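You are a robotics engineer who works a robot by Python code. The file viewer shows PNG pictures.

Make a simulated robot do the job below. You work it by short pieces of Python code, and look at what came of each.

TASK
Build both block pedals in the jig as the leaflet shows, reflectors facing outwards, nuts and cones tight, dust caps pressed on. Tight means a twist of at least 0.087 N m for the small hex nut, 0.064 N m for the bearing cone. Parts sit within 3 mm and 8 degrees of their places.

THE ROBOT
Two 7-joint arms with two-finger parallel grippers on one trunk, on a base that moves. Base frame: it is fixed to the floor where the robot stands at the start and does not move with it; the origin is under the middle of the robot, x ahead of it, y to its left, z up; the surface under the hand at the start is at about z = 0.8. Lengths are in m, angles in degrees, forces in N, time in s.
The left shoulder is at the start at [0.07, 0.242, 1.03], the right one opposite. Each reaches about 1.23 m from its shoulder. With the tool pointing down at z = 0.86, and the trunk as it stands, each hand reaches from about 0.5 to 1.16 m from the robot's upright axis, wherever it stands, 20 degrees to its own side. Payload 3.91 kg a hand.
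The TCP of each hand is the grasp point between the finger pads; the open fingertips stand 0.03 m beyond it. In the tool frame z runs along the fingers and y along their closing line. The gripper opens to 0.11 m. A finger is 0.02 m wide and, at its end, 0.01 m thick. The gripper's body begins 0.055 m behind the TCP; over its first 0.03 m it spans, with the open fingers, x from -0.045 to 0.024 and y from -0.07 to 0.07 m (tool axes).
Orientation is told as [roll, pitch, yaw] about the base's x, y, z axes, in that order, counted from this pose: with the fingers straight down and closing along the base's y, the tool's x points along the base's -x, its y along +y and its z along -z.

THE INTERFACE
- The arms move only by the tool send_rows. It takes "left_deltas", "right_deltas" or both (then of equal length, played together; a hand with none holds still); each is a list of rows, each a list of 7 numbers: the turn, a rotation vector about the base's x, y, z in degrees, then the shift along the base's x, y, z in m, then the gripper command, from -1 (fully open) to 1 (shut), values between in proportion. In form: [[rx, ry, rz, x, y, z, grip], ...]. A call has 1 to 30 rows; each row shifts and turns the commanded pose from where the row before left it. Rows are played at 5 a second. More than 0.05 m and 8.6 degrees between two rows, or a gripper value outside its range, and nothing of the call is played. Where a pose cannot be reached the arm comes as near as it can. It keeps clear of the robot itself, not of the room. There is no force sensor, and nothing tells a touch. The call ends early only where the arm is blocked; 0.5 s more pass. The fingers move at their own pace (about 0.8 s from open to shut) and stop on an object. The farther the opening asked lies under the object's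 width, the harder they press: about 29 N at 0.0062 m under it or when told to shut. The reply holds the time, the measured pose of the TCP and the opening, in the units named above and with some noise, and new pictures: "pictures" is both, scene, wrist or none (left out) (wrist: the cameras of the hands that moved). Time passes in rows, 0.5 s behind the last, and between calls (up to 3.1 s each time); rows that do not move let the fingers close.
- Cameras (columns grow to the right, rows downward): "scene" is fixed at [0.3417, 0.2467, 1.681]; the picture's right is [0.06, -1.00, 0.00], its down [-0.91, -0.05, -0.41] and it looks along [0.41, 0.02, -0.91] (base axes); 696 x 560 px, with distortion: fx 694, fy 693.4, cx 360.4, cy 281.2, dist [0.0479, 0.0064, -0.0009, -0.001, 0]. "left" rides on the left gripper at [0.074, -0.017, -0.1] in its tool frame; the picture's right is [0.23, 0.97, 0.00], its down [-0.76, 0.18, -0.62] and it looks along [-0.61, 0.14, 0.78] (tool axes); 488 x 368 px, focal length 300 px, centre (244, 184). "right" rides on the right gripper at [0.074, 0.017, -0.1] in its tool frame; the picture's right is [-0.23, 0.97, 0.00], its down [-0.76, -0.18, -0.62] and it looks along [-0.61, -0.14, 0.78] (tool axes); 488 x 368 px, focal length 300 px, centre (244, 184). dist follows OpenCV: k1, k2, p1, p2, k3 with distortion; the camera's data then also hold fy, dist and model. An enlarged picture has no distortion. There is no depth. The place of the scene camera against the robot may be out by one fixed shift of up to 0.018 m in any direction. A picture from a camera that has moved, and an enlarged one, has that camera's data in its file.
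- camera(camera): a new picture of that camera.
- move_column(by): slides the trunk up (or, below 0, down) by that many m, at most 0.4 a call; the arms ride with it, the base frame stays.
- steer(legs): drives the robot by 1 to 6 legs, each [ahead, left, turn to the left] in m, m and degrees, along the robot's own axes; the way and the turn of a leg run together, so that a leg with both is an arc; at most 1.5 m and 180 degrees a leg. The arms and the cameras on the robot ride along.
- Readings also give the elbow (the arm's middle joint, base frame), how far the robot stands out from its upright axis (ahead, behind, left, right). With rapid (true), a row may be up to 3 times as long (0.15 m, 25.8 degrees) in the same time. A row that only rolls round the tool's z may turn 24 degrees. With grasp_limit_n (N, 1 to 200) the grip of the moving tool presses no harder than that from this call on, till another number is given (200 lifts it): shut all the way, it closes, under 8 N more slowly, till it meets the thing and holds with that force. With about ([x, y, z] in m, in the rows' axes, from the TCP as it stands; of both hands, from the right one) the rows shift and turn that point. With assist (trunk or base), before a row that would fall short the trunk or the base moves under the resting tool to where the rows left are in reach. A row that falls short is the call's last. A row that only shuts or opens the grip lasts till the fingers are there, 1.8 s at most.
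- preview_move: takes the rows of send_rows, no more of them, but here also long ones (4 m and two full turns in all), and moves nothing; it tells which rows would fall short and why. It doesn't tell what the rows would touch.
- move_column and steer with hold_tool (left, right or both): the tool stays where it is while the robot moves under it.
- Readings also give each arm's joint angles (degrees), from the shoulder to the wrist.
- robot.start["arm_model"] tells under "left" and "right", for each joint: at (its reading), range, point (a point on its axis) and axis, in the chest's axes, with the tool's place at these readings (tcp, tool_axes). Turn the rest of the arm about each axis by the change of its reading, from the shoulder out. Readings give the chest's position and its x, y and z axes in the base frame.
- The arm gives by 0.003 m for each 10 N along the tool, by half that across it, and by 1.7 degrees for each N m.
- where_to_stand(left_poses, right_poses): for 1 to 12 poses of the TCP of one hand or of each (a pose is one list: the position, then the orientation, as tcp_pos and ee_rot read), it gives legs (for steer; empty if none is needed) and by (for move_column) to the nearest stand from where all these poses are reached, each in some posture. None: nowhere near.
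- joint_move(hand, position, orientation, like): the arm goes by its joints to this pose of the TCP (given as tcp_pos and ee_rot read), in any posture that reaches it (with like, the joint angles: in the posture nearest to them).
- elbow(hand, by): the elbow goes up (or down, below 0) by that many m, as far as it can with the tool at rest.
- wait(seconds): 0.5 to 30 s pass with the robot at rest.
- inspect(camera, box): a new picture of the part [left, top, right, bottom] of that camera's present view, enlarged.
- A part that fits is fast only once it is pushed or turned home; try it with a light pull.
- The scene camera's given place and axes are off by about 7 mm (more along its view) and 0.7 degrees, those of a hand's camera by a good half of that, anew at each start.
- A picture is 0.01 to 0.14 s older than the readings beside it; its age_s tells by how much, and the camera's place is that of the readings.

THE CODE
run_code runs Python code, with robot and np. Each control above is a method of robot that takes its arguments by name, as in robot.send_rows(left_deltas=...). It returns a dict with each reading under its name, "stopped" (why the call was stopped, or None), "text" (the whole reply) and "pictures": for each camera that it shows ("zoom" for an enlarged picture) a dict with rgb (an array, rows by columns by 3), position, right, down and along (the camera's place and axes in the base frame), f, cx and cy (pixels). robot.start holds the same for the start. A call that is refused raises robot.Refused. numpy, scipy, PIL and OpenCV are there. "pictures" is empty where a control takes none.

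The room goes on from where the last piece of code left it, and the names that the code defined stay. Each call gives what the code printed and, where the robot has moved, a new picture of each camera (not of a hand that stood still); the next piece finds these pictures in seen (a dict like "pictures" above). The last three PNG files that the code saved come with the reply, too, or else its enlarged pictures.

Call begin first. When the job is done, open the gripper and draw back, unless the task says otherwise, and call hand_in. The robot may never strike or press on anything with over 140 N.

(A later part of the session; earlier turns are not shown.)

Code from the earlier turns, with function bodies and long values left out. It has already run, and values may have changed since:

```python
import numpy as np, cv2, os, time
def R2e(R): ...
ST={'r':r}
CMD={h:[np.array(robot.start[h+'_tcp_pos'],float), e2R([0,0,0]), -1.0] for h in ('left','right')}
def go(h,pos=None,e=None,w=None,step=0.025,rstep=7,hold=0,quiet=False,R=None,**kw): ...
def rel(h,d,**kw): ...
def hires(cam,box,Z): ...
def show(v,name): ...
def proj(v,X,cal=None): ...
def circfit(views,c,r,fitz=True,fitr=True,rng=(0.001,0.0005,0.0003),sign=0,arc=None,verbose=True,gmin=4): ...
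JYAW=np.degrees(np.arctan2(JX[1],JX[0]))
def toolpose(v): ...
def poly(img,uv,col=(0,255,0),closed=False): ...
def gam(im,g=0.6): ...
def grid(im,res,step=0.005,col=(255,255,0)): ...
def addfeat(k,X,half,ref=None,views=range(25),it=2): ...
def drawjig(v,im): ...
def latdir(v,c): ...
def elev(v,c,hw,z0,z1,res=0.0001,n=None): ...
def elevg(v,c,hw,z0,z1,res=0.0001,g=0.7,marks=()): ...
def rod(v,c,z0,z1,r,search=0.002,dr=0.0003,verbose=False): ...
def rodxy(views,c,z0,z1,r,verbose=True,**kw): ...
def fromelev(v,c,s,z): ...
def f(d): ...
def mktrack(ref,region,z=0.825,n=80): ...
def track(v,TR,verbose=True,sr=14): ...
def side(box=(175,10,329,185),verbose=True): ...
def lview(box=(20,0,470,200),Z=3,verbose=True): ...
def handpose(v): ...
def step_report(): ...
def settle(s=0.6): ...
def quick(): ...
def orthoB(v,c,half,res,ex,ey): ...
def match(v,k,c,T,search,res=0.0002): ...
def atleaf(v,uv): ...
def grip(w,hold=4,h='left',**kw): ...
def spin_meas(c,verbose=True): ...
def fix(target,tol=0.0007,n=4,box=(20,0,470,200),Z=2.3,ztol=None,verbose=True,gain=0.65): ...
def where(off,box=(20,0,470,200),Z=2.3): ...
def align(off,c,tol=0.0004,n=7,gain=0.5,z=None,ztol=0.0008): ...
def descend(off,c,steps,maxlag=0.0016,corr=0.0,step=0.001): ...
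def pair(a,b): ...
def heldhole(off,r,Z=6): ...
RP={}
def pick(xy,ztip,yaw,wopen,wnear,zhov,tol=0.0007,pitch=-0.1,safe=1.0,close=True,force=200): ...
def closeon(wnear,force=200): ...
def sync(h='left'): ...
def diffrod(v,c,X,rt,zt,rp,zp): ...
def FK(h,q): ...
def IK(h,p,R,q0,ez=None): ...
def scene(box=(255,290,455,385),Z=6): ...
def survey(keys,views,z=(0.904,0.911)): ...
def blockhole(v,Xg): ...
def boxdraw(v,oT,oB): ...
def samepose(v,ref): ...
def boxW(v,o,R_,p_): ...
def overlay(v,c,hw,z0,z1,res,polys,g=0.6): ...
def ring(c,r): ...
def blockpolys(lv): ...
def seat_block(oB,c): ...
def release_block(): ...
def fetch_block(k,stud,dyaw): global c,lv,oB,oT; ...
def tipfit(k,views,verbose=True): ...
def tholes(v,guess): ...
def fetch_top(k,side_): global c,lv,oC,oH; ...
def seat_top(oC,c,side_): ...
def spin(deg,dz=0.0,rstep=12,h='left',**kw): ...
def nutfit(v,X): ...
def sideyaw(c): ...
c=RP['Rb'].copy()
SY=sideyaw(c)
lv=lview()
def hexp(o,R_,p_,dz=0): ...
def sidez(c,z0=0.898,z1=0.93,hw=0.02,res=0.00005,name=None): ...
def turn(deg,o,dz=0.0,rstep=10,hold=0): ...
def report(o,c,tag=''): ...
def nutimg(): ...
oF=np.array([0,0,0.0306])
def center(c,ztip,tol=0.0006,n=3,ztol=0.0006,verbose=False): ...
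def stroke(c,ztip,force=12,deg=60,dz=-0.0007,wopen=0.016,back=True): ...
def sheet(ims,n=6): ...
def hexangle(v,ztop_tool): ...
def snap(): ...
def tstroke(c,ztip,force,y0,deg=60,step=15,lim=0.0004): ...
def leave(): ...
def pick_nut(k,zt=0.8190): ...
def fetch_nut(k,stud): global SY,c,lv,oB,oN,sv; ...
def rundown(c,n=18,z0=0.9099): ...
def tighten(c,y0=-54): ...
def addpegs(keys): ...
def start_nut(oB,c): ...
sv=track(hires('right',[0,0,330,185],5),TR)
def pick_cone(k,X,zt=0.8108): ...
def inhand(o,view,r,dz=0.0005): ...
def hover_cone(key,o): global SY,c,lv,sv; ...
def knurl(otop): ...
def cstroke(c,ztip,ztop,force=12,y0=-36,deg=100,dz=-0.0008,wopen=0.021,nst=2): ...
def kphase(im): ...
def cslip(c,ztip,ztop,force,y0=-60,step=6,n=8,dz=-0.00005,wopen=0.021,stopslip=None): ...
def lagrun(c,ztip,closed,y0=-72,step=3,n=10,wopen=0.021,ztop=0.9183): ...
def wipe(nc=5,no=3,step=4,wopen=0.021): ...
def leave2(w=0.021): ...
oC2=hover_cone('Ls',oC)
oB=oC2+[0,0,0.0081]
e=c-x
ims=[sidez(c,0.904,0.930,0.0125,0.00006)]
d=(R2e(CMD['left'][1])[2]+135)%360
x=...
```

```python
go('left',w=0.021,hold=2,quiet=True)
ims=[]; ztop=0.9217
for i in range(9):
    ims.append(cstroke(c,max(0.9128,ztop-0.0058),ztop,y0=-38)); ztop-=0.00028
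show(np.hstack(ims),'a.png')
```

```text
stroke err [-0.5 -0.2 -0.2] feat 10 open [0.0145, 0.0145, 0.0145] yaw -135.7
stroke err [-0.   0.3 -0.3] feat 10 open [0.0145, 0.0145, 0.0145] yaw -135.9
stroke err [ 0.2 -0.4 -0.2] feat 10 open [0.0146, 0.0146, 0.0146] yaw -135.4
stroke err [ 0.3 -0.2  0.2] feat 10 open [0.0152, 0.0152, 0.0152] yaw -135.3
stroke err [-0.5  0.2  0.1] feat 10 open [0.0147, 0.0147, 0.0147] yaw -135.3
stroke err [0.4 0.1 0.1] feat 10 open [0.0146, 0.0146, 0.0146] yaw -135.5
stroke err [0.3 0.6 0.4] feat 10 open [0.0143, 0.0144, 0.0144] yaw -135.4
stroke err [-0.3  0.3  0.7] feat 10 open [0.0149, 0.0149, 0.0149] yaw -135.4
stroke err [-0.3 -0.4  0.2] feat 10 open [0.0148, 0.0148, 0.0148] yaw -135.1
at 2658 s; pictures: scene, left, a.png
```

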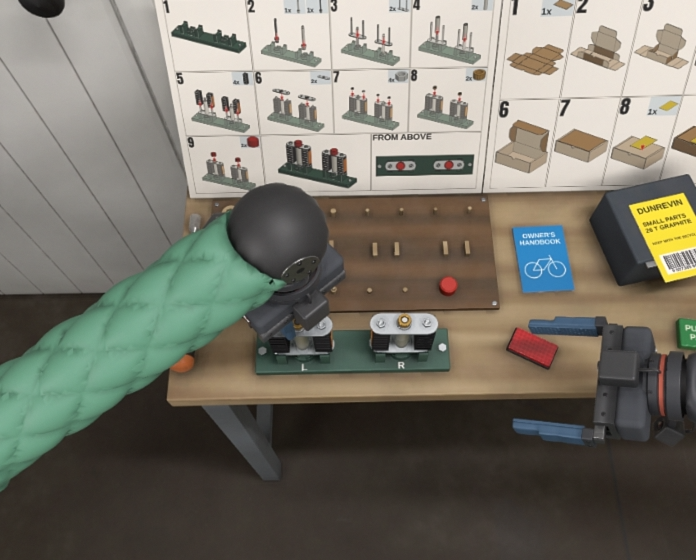

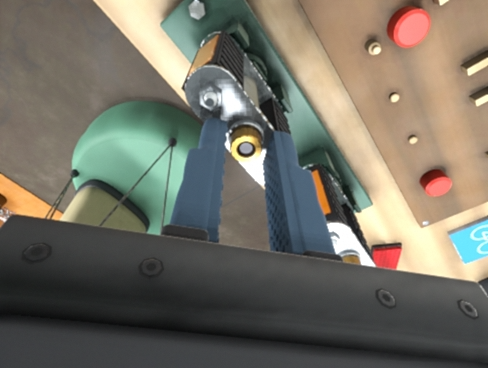

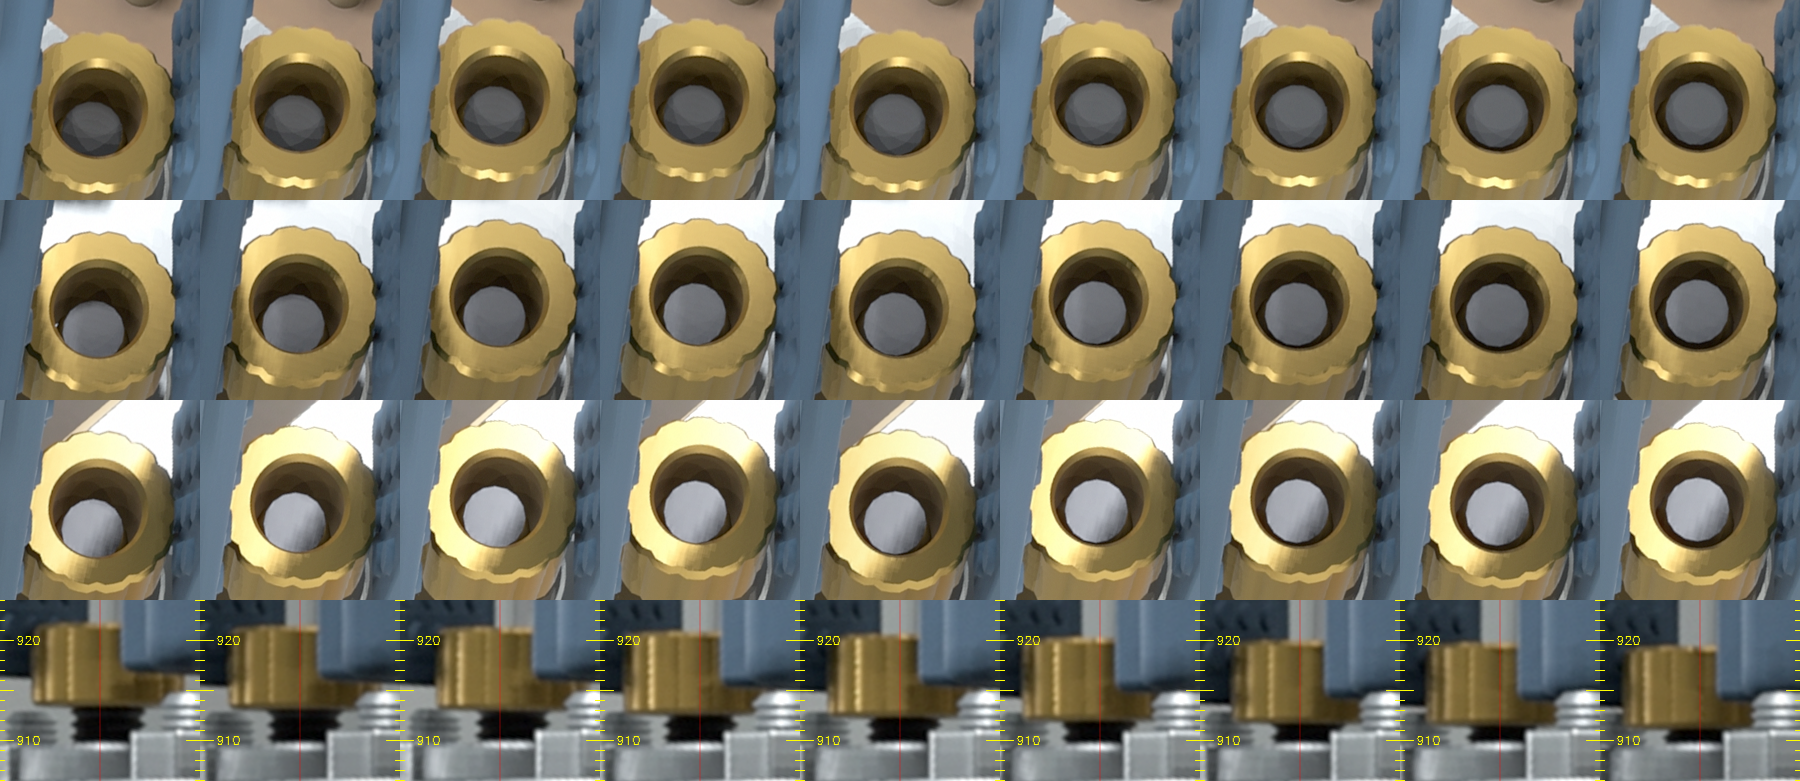

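```python
ims=[]; ztop=0.9191
for i in range(3):
    ims.append(cstroke(c,0.9125,ztop,y0=-38)); ztop-=0.00028
show(np.hstack(ims),'a.png')
im1,sl=cslip(c,0.9120,0.9183,200,y0=-56,n=10,step=7.5,stopslip=20)
s1=sidez(c,0.900,0.926,0.02,0.00005)
show(im1,'c.png'); show(s1,'b.png')
```

```text
stroke err [-0.   0.1  0.4] feat 10 open [0.0148, 0.0148, 0.0148] yaw -135.0
stroke err [-0.   0.6 -0. ] feat 10 open [0.0145, 0.0149, 0.0149] yaw -134.9
stroke err [-0.5  0.2  0.2] feat 10 open [0.0145, 0.0145, 0.0145] yaw -135.3
force 200 err [0.3 0.  0.5] slip per step [-0.3  1.  -0.3  0.6  0.1  0.4  0.7  6.3  7.1  6.1] amp [0.7 0.7 0.5 0.6 0.6 0.7 0.6 0.7 0.9 0.6 0.9] open [0.0141, 0.0141, 0.0141, 0.0141, 0.0141, 0.0141, 0.0141, 0.0141, 0.0142, 0.0144, 0.0143] yaw lag [2.9 3.3 3.1 3.2 3.3 3.3 3.4 3.3 3.5 3.4 3.3]
at 2714 s; pictures: scene, left, a.png, b.png
```

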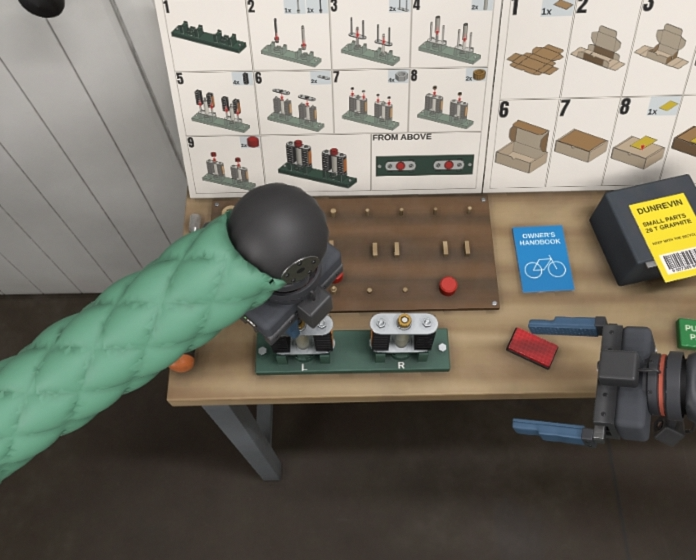

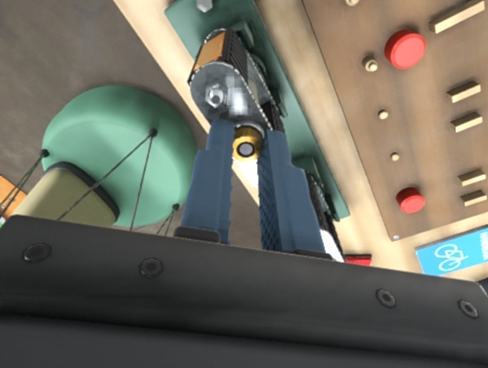

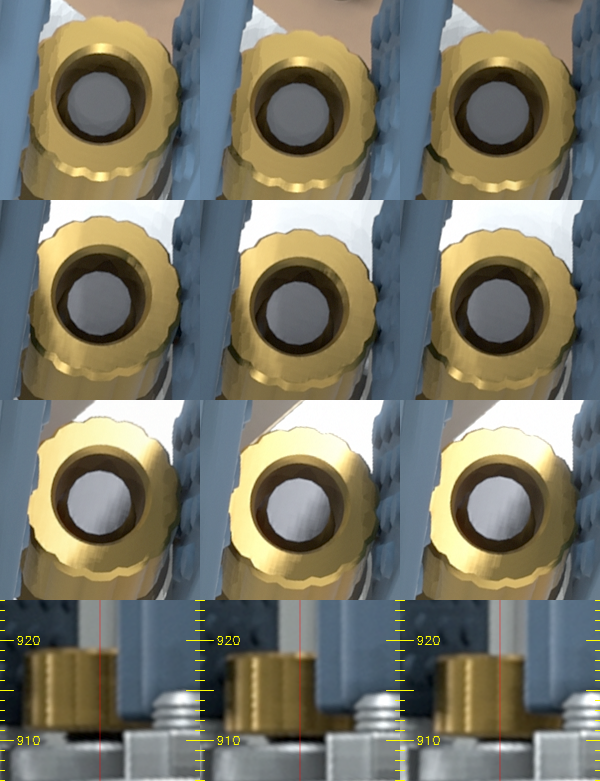

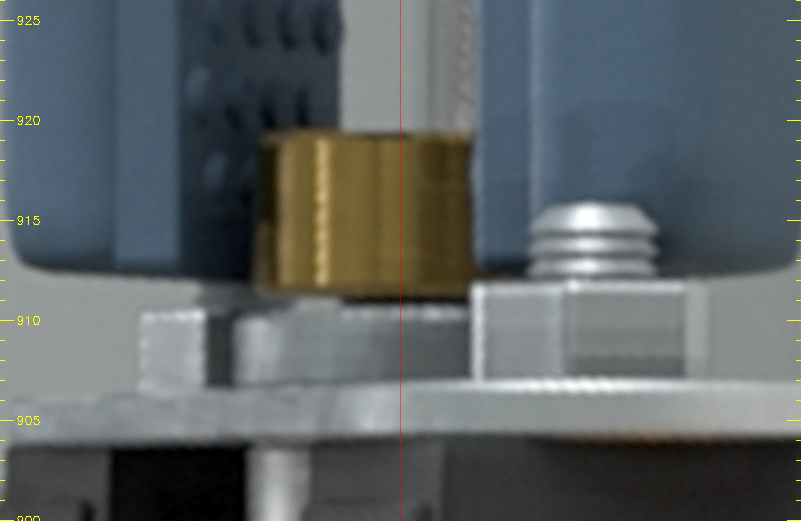

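```python
x,R,k=where(oF); print(x,R2e(R))
go('left',w=0.021,hold=3,quiet=True); x,R,k=where(oF); print(x,R2e(R))
s1=sidez(c,0.900,0.926,0.02,0.00005); show(s1,'b.png')
sc=scene((255,290,455,385)); show(sc,'a.png')
```

```text
[0.6441 0.3312 0.9119] [  -0.081     0.0873 -127.71  ]
[0.6441 0.3313 0.9119] [   0.0286    0.0219 -128.2265]
at 2716 s; pictures: scene, left, b.png, a.png
```

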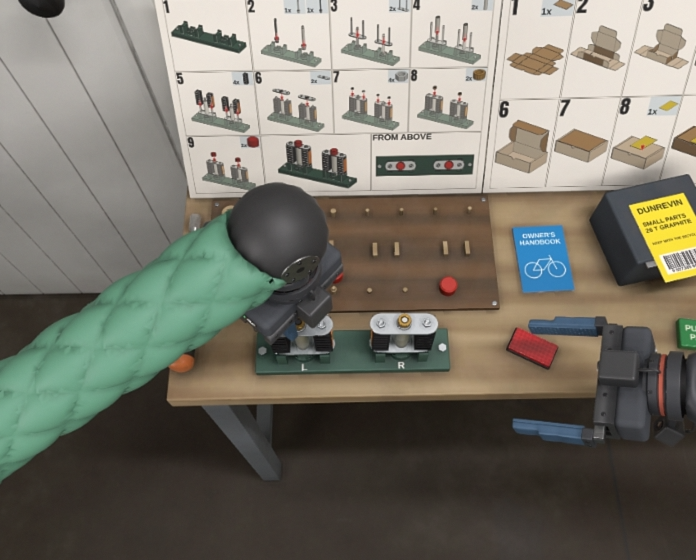

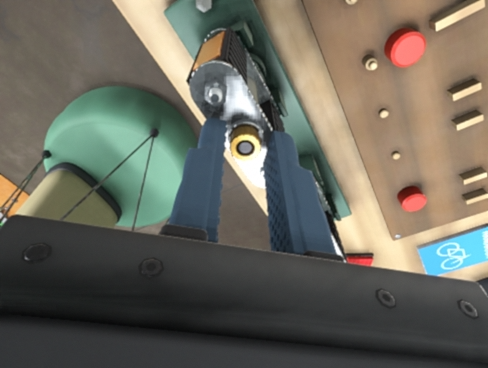

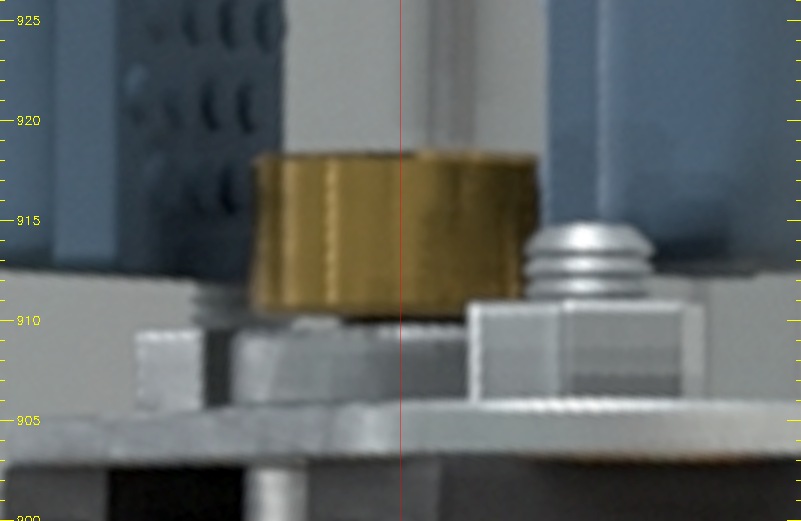

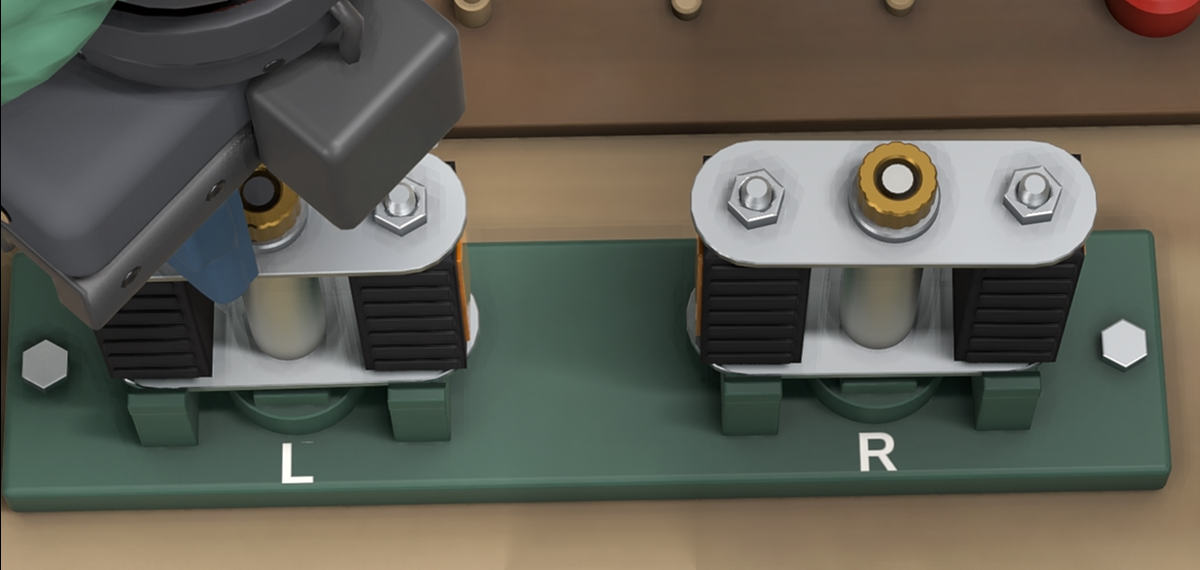

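```python
im1,sl=cslip(c,0.9122,0.9183,200,y0=-66,n=6,step=6,dz=-0.00012)
s1=sidez(c,0.900,0.926,0.02,0.00005)
wipe(); s2=sidez(c,0.900,0.926,0.02,0.00005)
show(im1,'c.png'); show(np.hstack([s1,s2]),'b.png')
```

```text
force 200 err [-0.4  0.3 -0.3] slip per step [-0.4  4.1  5.1  6.3  5.5  4.8] amp [0.8 0.9 0.9 0.8 1.  0.8 0.9] open [0.0143, 0.0143, 0.0143, 0.0143, 0.0143, 0.014, 0.014] yaw lag [3.1 3.2 3.3 3.4 3.2 3.5 3.3]
open 0.0213 [0.0, 0.2, -130.9]
at 2731 s; pictures: scene, c.png, b.png
```

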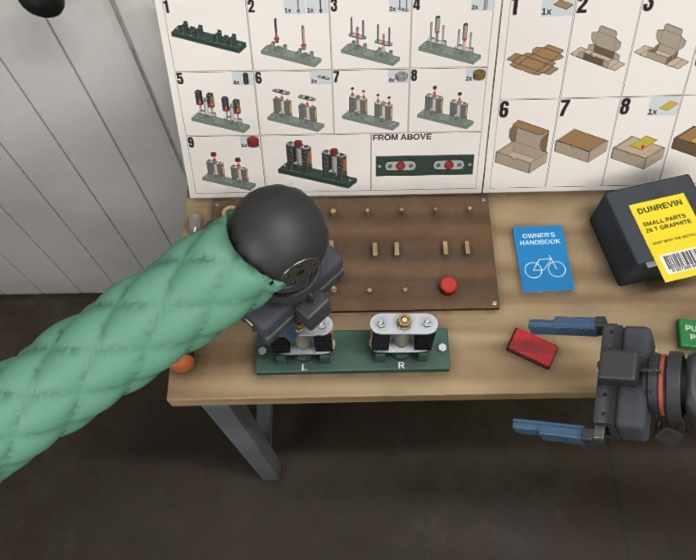

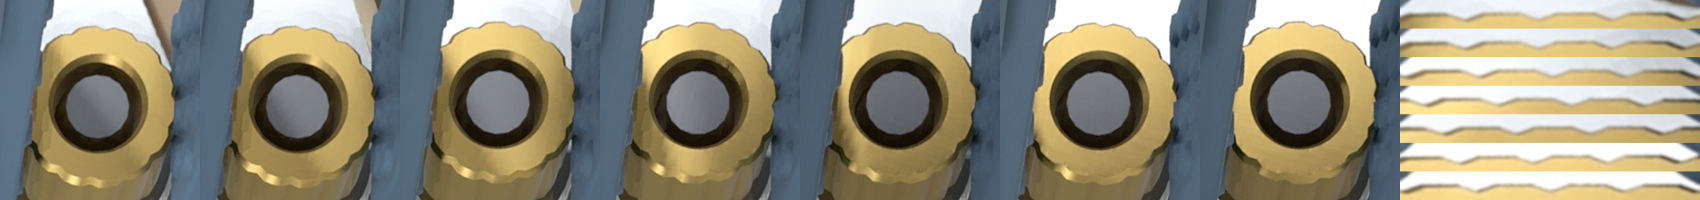

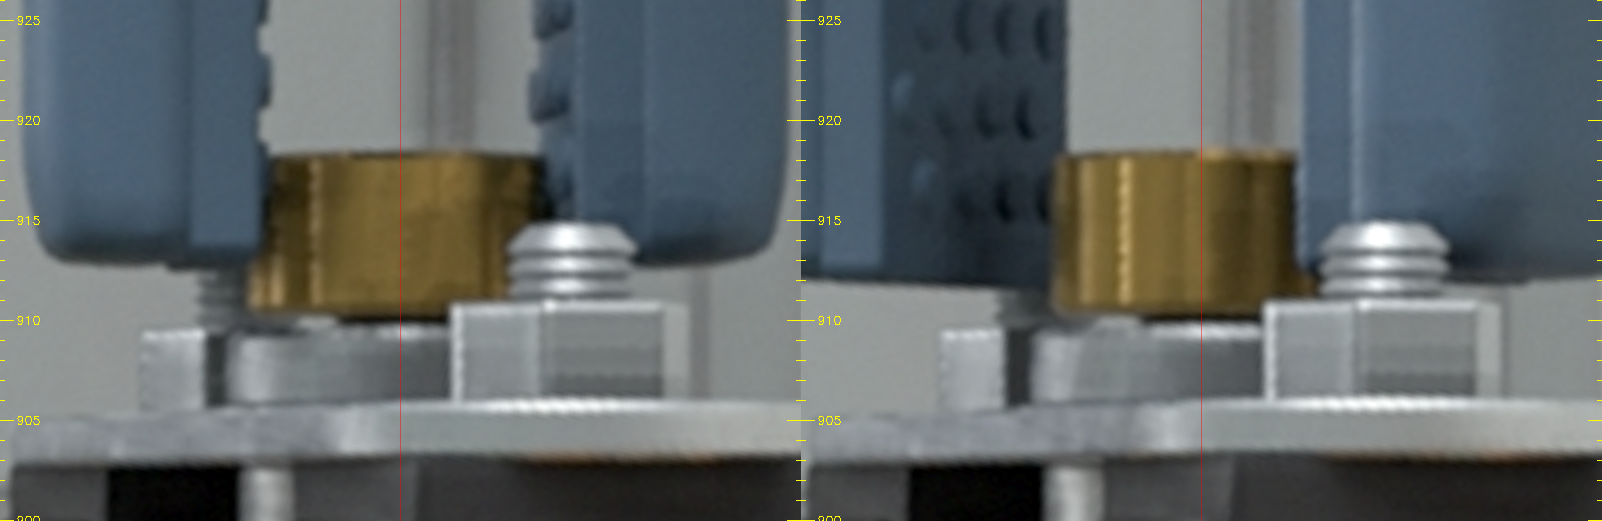

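```python
leave2()
YO=3.0  # yaw offset between my command and the true yaw
def hover_cap(X):
    go('left',[X[0],X[1],1.01],[0,-0.1,JYAW-YO],w=0.036,step=0.02,quiet=True); sync()
    go('left',[X[0],X[1],0.876],step=0.012,quiet=True); v=fix([X[0],X[1],0.873],0.001,ztol=0.002)
    H6=samepose(hires('left',[190,70,300,160],6),v)
    c_,r_=circfit([H6],X,0.0095,fitz=False,fitr=True,gmin=1.5)
    im=gam(H6['img'],0.8)
    for cc,rr in ((c_,r_),(c_-[0,0,0.002],0.01155),(c_-[0,0,0.016],0.01155)): poly(im,np.array([proj(H6,p) for p in ring(cc,rr)]),(0,255,0),True)
    show(cv2.resize(im,None,fx=1.6,fy=1.6),'c.png'); show(v,'a.png'); return c_
XA=hover_cap(np.array([0.7556,0.3004,0.8235]))
```

```text
fix err mm [ 2.1   0.97 -3.6 ] feat 9 rot [0.07 0.04 4.09]
  fix err mm [ 1.16  0.08 -1.87] feat 9 rot [0.04 0.02 4.07]
  fix err mm [ 0.02 -0.56 -0.26] feat 9 rot [0.08 0.08 4.12]
circ [0.7554 0.3004 0.8235] d=18.96 n 72 med 0.019 inl 0.99
at 2746 s; pictures: scene, left, c.png, a.png
```

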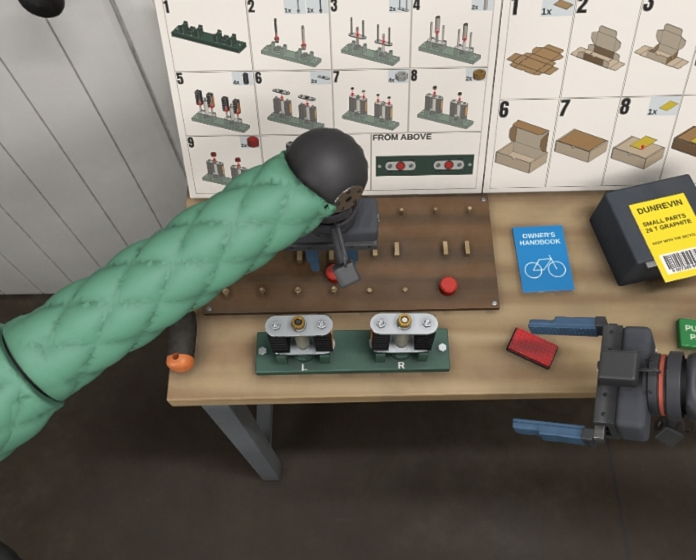

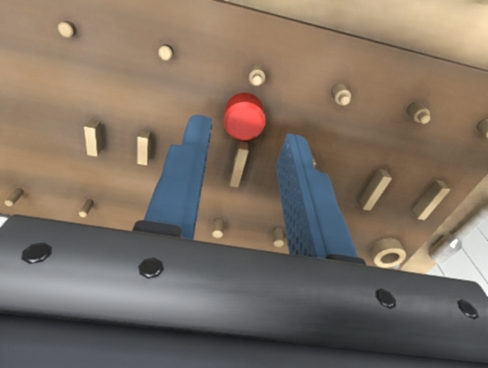

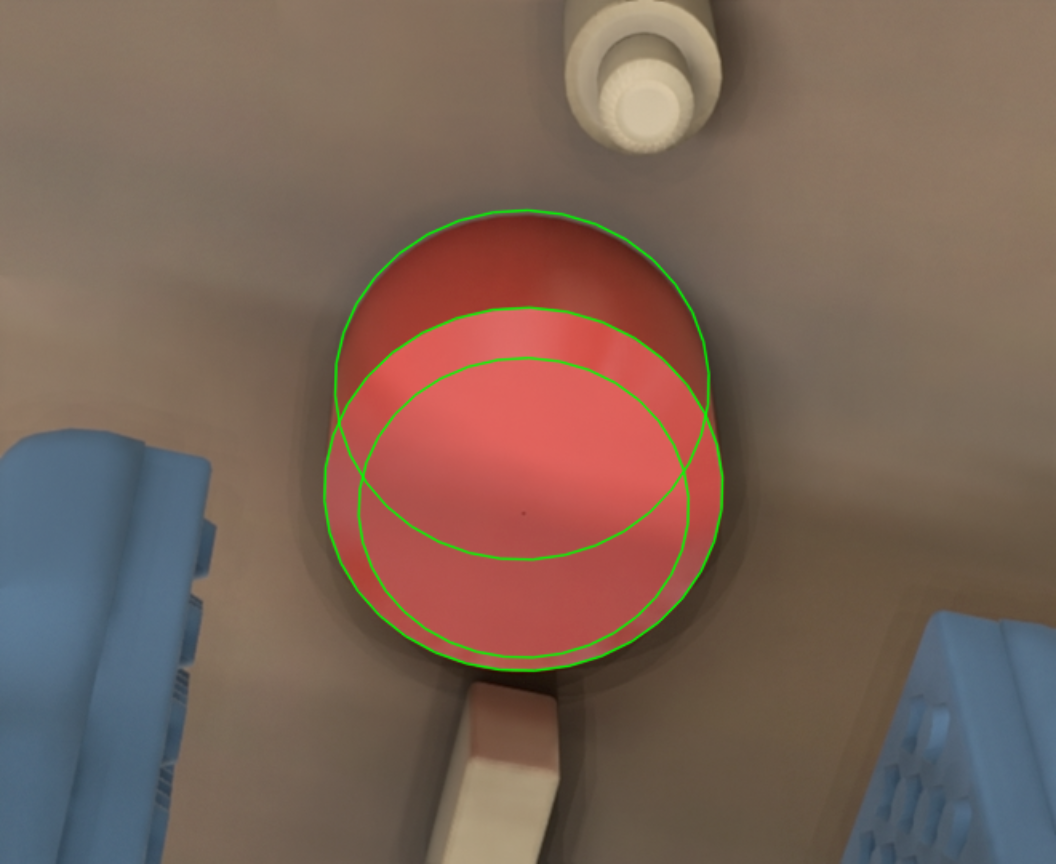

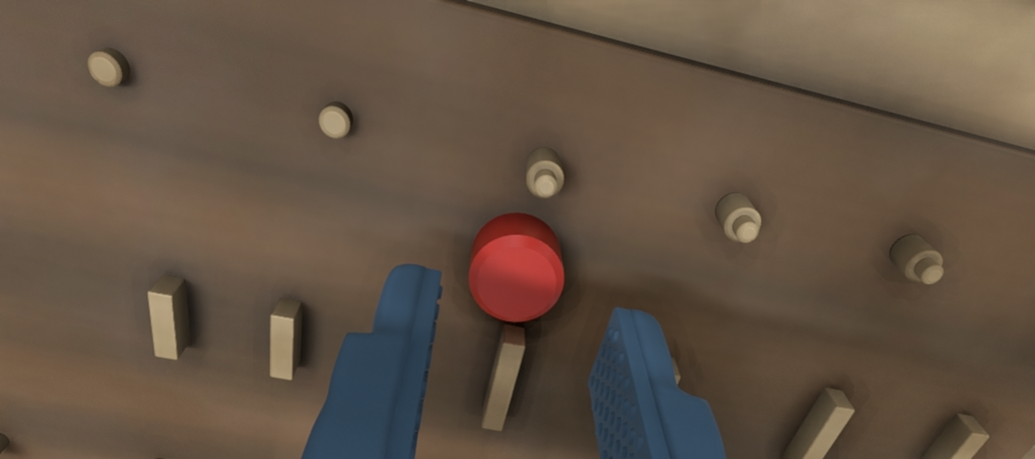

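```python
def pick_cap(X,zt=0.8135):
    v=lview(Z=2.3,verbose=False); tgt=np.r_[X[:2],zt+0.03]
    rel('left',[0,0,tgt[2]+0.002-toolpose(v)[0][2]],step=0.004,quiet=True)
    v=fix(tgt,0.0005,n=8,ztol=0.0007,gain=0.45)
    assert np.linalg.norm((toolpose(v)[0]-tgt)[:2])<0.0012
    GV=closeon(0.0275); tp,tR=toolpose(GV); o=tR.T@(X-tp); print('cap top in tool',o*1000)
    G6=samepose(hires('left',[200,105,295,195],6),GV)
    rel('left',[0,0,0.008],step=0.002,quiet=True); rel('left',[0,0,0.145],step=0.02,quiet=True); sync()
    return o,G6
def bossfit(key,sc):
    cb,rb=circfit([sc],np.r_[RP[key][:2],0.9093],0.009,fitz=False,fitr=False,arc=(180,100),rng=(0.0012,0.0006,0.0003))
    cc,rc=circfit([sc],np.r_[RP[key][:2],0.9183],0.00475,fitz=False,fitr=False,rng=(0.001,0.0005,0.0003))
    ct=tipfit(key,[sc]); im=sc['img'].copy()
    for q,r in ((cb,0.009),(cc,0.00475),(ct,0.0029)): poly(im,np.array([proj(sc,p) for p in ring(q,r)]),(0,255,0),True)
    u=proj(sc,cc).astype(int); return cb,cc,ct,cv2.resize(im[max(0,u[1]-70):u[1]+110,u[0]-220:u[0]+220],None,fx=3,fy=3,interpolation=cv2.INTER_CUBIC)
oK,G6=pick_cap(XA)
sc=scene((255,290,455,385)); cb,cc,ct,im=bossfit('Ls',sc); show(im,'a.png')
H6=hires('left',[200,105,295,195],6)
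show(np.hstack([cv2.resize(gam(v['img'],0.8),None,fx=1.4,fy=1.4) for v in (G6,H6)]),'b.png')
```

```text
fix err mm [-0.78 -0.88  0.01] feat 6 rot [-0.24  0.15  4.  ]
  fix err mm [-0.96  0.41  0.94] feat 6 rot [-0.24  0.09  4.01]
  fix err mm [-0.96  0.22  0.1 ] feat 6 rot [-0.22  0.07  4.02]
  fix err mm [ 0.24 -0.21  0.57] feat 6 rot [-0.24  0.16  4.03]
opening 0.0277
opening 0.0224
opening 0.0216
reg 6 d [-0.36 -0.05 -0.05] [-0.1  0.1 -0.7] res 0.303
grasp tcp [0.7553 0.3008 0.8433] [-0.5374  0.1275  3.9672]
cap top in tool [-0.1216 -0.3087 19.8506]
circ [0.6443 0.3313 0.9093] d=18.00 n 42 med 0.044 inl 0.93
circ [0.6442 0.3311 0.9183] d=9.50 n 71 med 0.047 inl 0.88
Ls [0.6442 0.3312 0.9177] [ 0.22 61.58]
at 2760 s; pictures: scene, left, a.png, b.png
```

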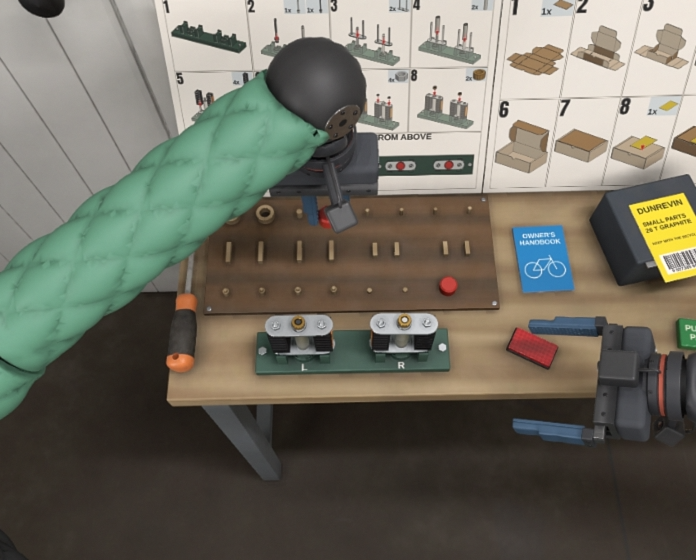

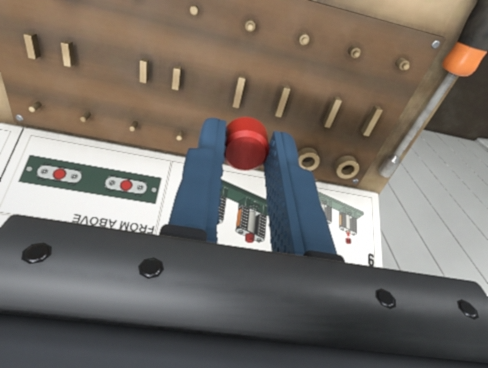

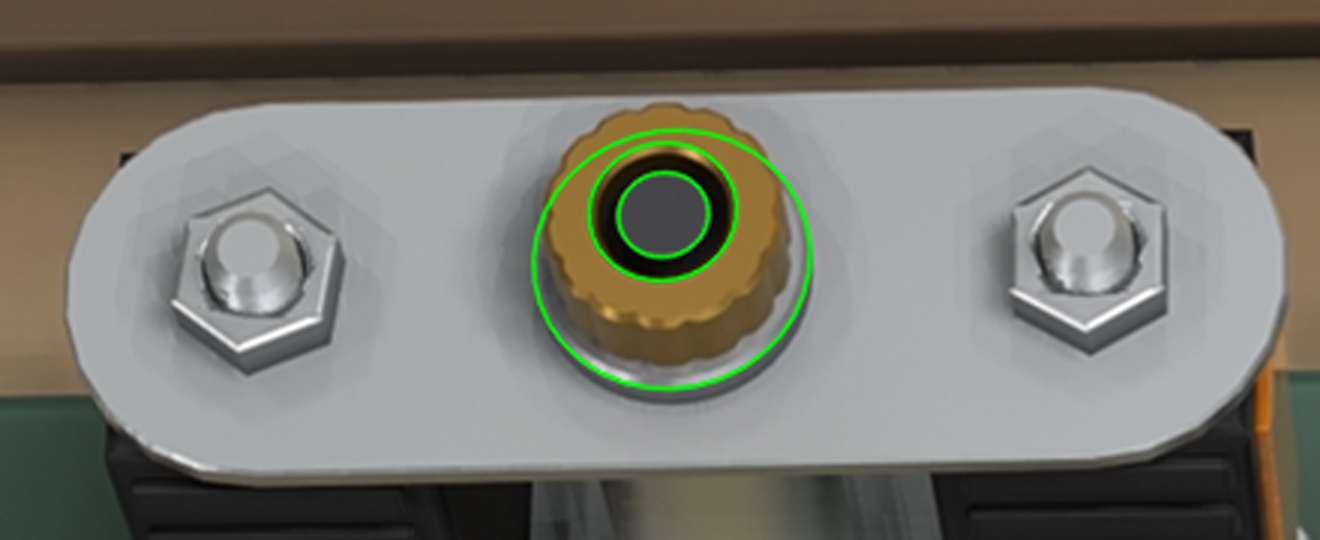

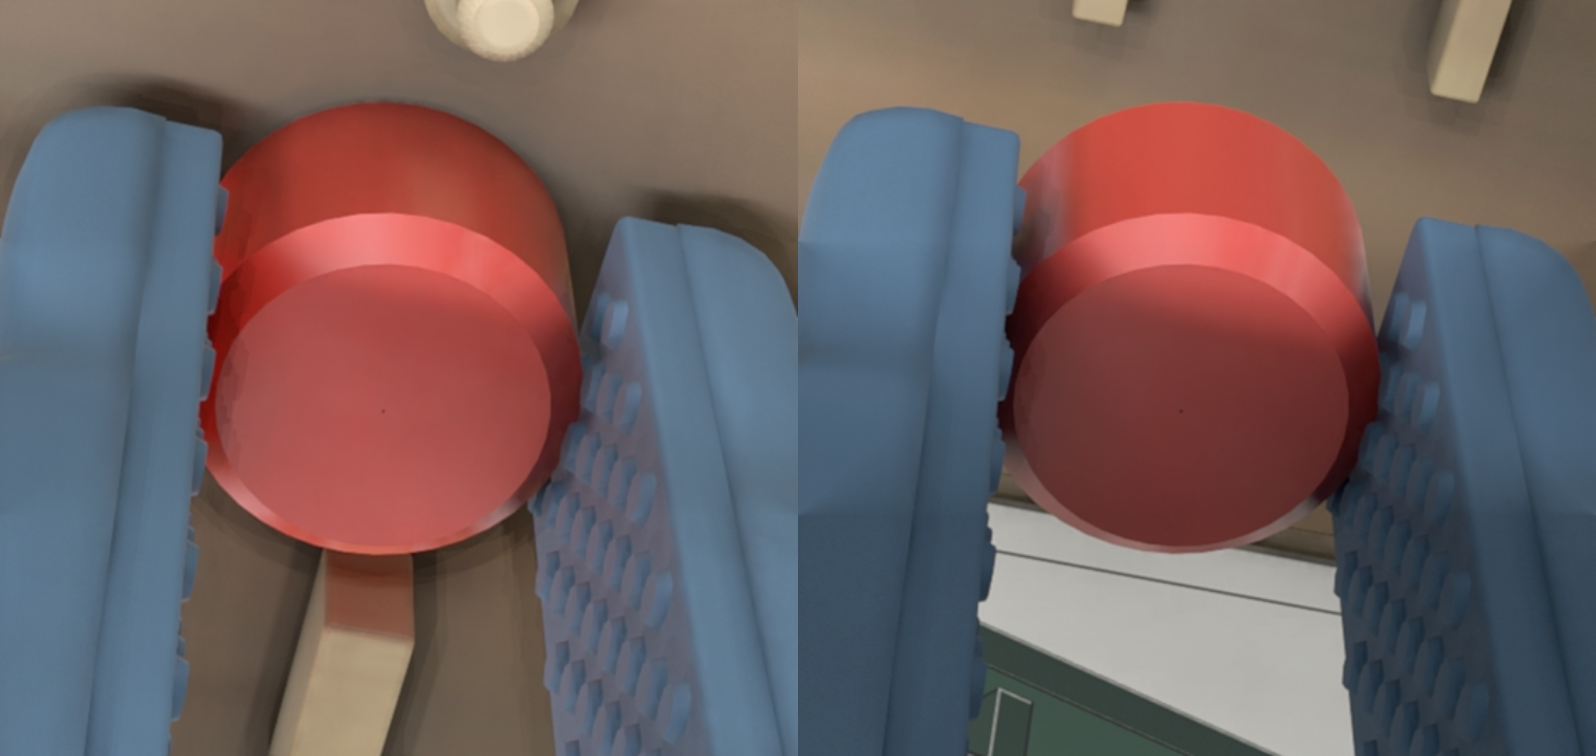

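```python
def over_cap(o,cb):
    global c,SY,sv,lv
    c=np.r_[cb[:2],0.9183]; SY=sideyaw(c)+5
    go('left',[c[0],c[1],0.995],[0,0,SY-YO],step=0.02,quiet=True); sync(); go('left',[c[0],c[1],0.962],step=0.005,quiet=True); settle(0.8)
    lv=lview(); H6=samepose(hires('left',[200,105,295,195],6),lv); tp,tR=toolpose(lv); sv=side((175,30,329,205)); ST['svref']=sv
    hc,_=circfit([H6],tp+tR@o,0.0095,fitz=False,fitr=False,rng=(0.0008,0.0004,0.0002),gmin=1.5); o2=tR.T@(hc-tp); print('top in tool',o2*1000)
    im=gam(H6['img'],0.8)
    for dz,rr in ((0,0.0095),(0.002,0.01155),(0.016,0.0115)): poly(im,np.array([proj(H6,p) for p in ring(tp+tR@(o2+[0,0,dz]),rr)]),(0,255,0),True)
    show(cv2.resize(im,None,fx=1.5,fy=1.5),'c.png')
    show(overlay(sv,c,0.024,0.90,0.948,0.00005,[ring(tp+tR@o2,0.0095),ring(tp+tR@(o2+[0,0,0.016]),0.0115),ring(c,0.0076),ring(c-[0,0,0.0086],0.009)]),'b.png'); print(tp+tR@(o2+[0,0,0.016])-c,R2e(tR))
    return o2
oK2=over_cap(oK,cb)
```

```text
reg 11 d [-0.01 -0.05 -0.03] [-1.2  2.4 -0. ] res 0.21
track 26 [ 0.03 -0.19 -0.  ] [-0.21  0.45 -0.08] res px 0.4
circ [0.6448 0.3314 0.9418] d=19.00 n 72 med 0.064 inl 0.99
top in tool [-0.2477 -0.1968 19.8501]
[0.0004 0.     0.0075] [-0.053   0.2063 81.8391]
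at 2766 s; pictures: scene, left, c.png, b.png
```

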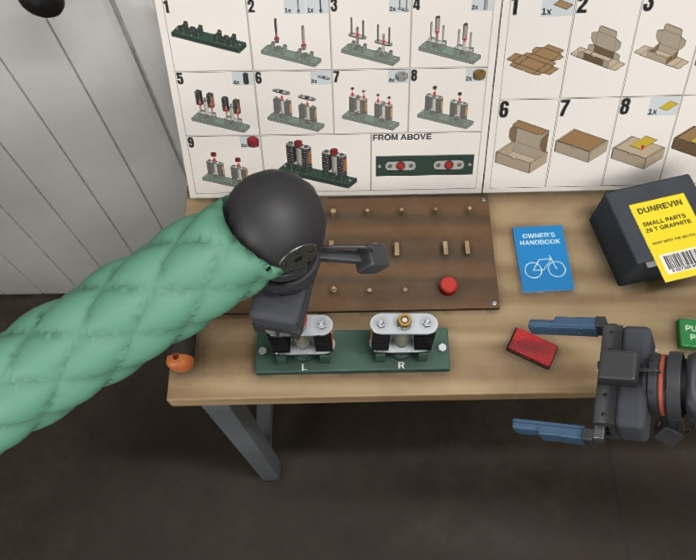

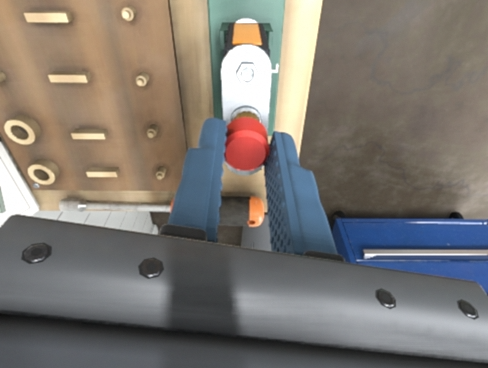

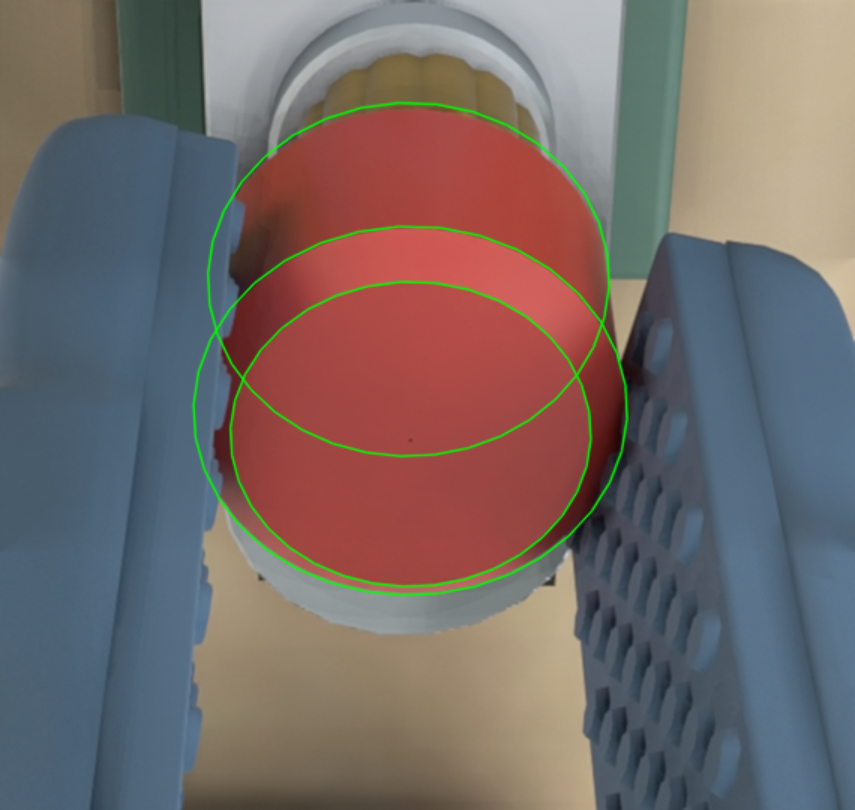

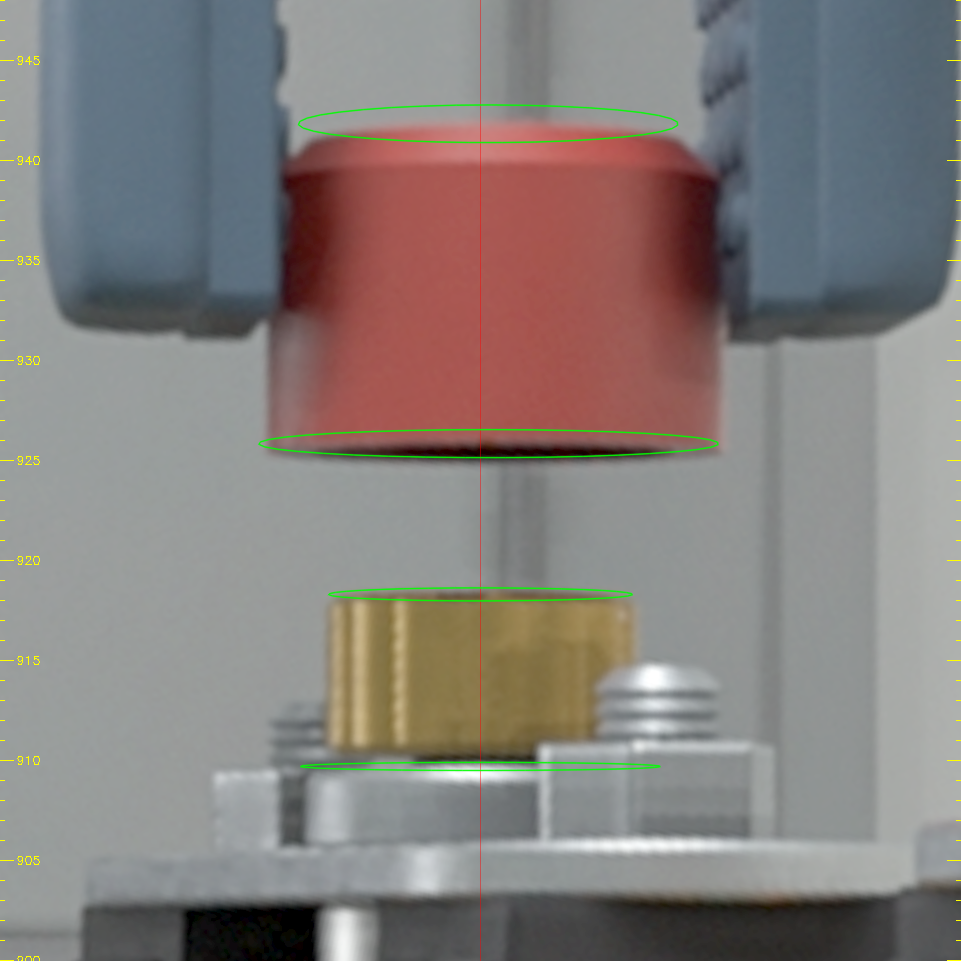

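```python
oB=oK2+[0,0,0.0163]
def capside(): return sidez(c,0.902,0.932,0.016,0.00007)
x,R,k=where(oB); e=c-x; rel('left',[e[0]*0.4,e[1]*0.4,0.9212-x[2]],step=0.0015,quiet=True)
x,ok=align(oB,c,0.0006,n=8,gain=0.4); ims=[]
assert np.linalg.norm((x-c)[:2])<0.001
x,ok=descend(oB,c,[x[2]-0.9170,0.0025,0.0025],corr=0.25,maxlag=0.002); ims.append(capside())
assert ok
x,ok=align(oB,c,0.0004,n=8,gain=0.35)
x,ok=descend(oB,c,[x[2]-0.9098,0.001,0.001,0.001,0.001],corr=0.25,maxlag=0.0018); ims.append(capside())
show(np.hstack(ims),'a.png')
```

```text
align err [ 0.52 -0.69  0.  ] z 0.9215 rot [ 0.05  0.26 81.78] feat 9
  align err [ 0.51 -0.67  0.  ] z 0.9215 rot [ 0.04  0.26 81.79] feat 9
  align err [ 1.24 -0.39  0.  ] z 0.9203 rot [ 0.04  0.16 81.83] feat 10
  align err [0.62 0.3  0.  ] z 0.9211 rot [-0.04  0.26 81.82] feat 10
  align err [-0.58  0.41  0.  ] z 0.9214 rot [ 0.01  0.21 81.83] feat 10
  align err [-0.58  0.44  0.  ] z 0.9213 rot [ 0.02  0.18 81.82] feat 9
  align err [0.39 0.46 0.  ] z 0.9217 rot [-0.02  0.24 81.81] feat 10
  align err [0.37 0.59 0.  ] z 0.9209 rot [-0.02  0.23 81.79] feat 9
  align err [0.25 0.66 0.  ] z 0.9212 rot [-0.01  0.23 81.79] feat 9
  down z 0.9172 lag 0.2 err [ 0.09 -0.02] rot [-0.02  0.24 81.78] feat 9
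  down z 0.9146 lag 0.1 err [-0.03 -0.7 ] rot [-0.08  0.23 81.78] feat 9
  down z 0.9119 lag -0.1 err [ 0.55 -0.39] rot [-0.09  0.25 81.71] feat 9
  align err [ 0.39 -0.3   0.  ] z 0.9120 rot [-0.09  0.25 81.73] feat 9
  align err [ 0.42 -0.3   0.  ] z 0.9120 rot [-0.09  0.26 81.73] feat 9
  align err [ 0.43 -0.32  0.  ] z 0.9120 rot [-0.09  0.25 81.73] feat 9
  align err [-0.8  -0.02  0.  ] z 0.9123 rot [ 0.01  0.2  81.82] feat 10
  align err [-0.67 -0.97  0.  ] z 0.9128 rot [ 0.02  0.21 81.82] feat 9
  align err [-0.81  0.18  0.  ] z 0.9116 rot [-0.06  0.17 81.82] feat 10
  align err [ 0.41 -0.88  0.  ] z 0.9121 rot [-0.08  0.26 81.73] feat 9
  align err [ 0.46 -0.89  0.  ] z 0.9122 rot [-0.09  0.26 81.73] feat 9
  align err [0.25 0.3  0.  ] z 0.9125 rot [-0.05  0.24 81.75] feat 9
  down z 0.9097 lag -0.1 err [-0.86  0.66] rot [ 0.02  0.17 81.83] feat 8
  down z 0.9089 lag 0.1 err [0.1  0.72] rot [-0.02  0.15 81.81] feat 8
  down z 0.9073 lag -0.5 err [0.05 0.92] rot [-0.03  0.18 81.87] feat 7
  down z 0.9060 lag -0.8 err [-1.07  0.49] rot [-0.04  0.15 81.9 ] feat 7
  down z 0.9055 lag -0.3 err [-0.26  0.17] rot [ 0.08  0.19 81.87] feat 7
at 2795 s; pictures: scene, left, a.png
```

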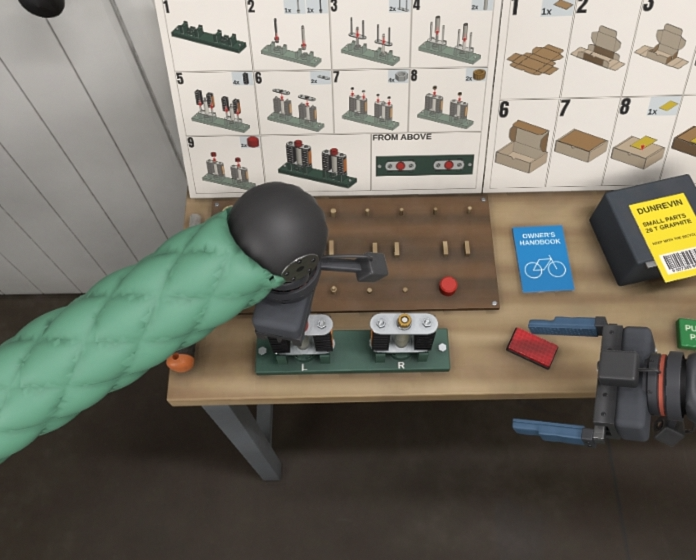

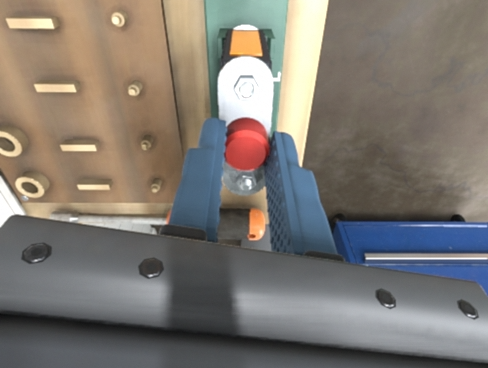

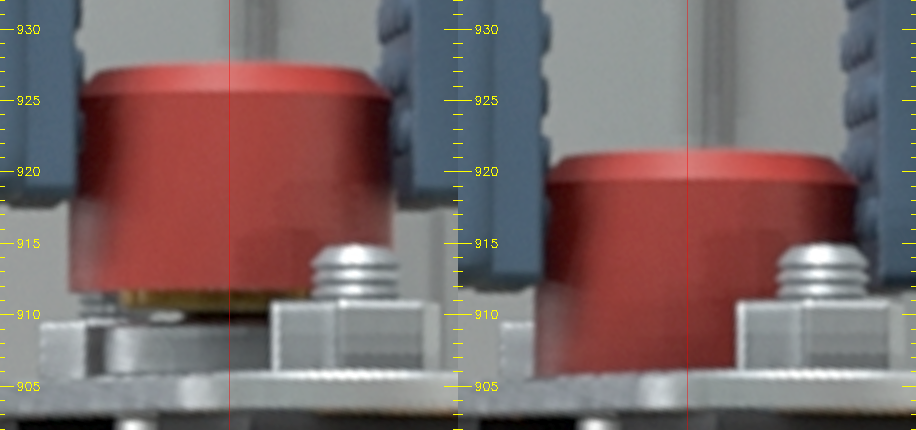

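```python
x0,R,k=where(oB); z0c=CMD['left'][0][2]; ims=[capside()]
for i in range(7):
    rel('left',[0,0,-0.0012],step=0.0006,quiet=True); x,R,k=where(oB)
    lag=(x[2]-x0[2])-(CMD['left'][0][2]-z0c); print('z %.4f lag %.1f'%(x[2],lag*1000),((c-x)[:2]*1000).round(2),R2e(R).round(2),ST['r']['left_opening'],ST['r']['left_tcp_pos'])
    if i in (2,4,6): ims.append(capside())
    if x[2]<0.9035: break
show(np.hstack(ims),'a.png')
```

```text
z 0.9056 lag 1.3 [-0.33  0.19] [ 0.11  0.17 81.87] 0.0216 [0.6449, 0.3304, 0.9413]
z 0.9057 lag 2.5 [-0.25  0.26] [ 0.07  0.15 81.88] 0.0216 [0.6449, 0.3303, 0.9413]
z 0.9056 lag 3.7 [-0.24  0.26] [ 0.05  0.15 81.88] 0.0216 [0.6448, 0.3303, 0.9413]
z 0.9056 lag 4.9 [-0.22  0.26] [ 0.03  0.14 81.88] 0.0216 [0.6448, 0.3303, 0.9413]
z 0.9056 lag 6.1 [-0.25  0.26] [ 0.01  0.13 81.89] 0.0216 [0.6448, 0.3303, 0.9413]
z 0.9056 lag 7.3 [-0.25  0.28] [-0.01  0.12 81.89] 0.0216 [0.6448, 0.3303, 0.9412]
z 0.9056 lag 8.5 [-0.33  0.41] [-0.03  0.08 81.91] 0.0216 [0.6448, 0.3303, 0.9412]
at 2802 s; pictures: scene, a.png
```

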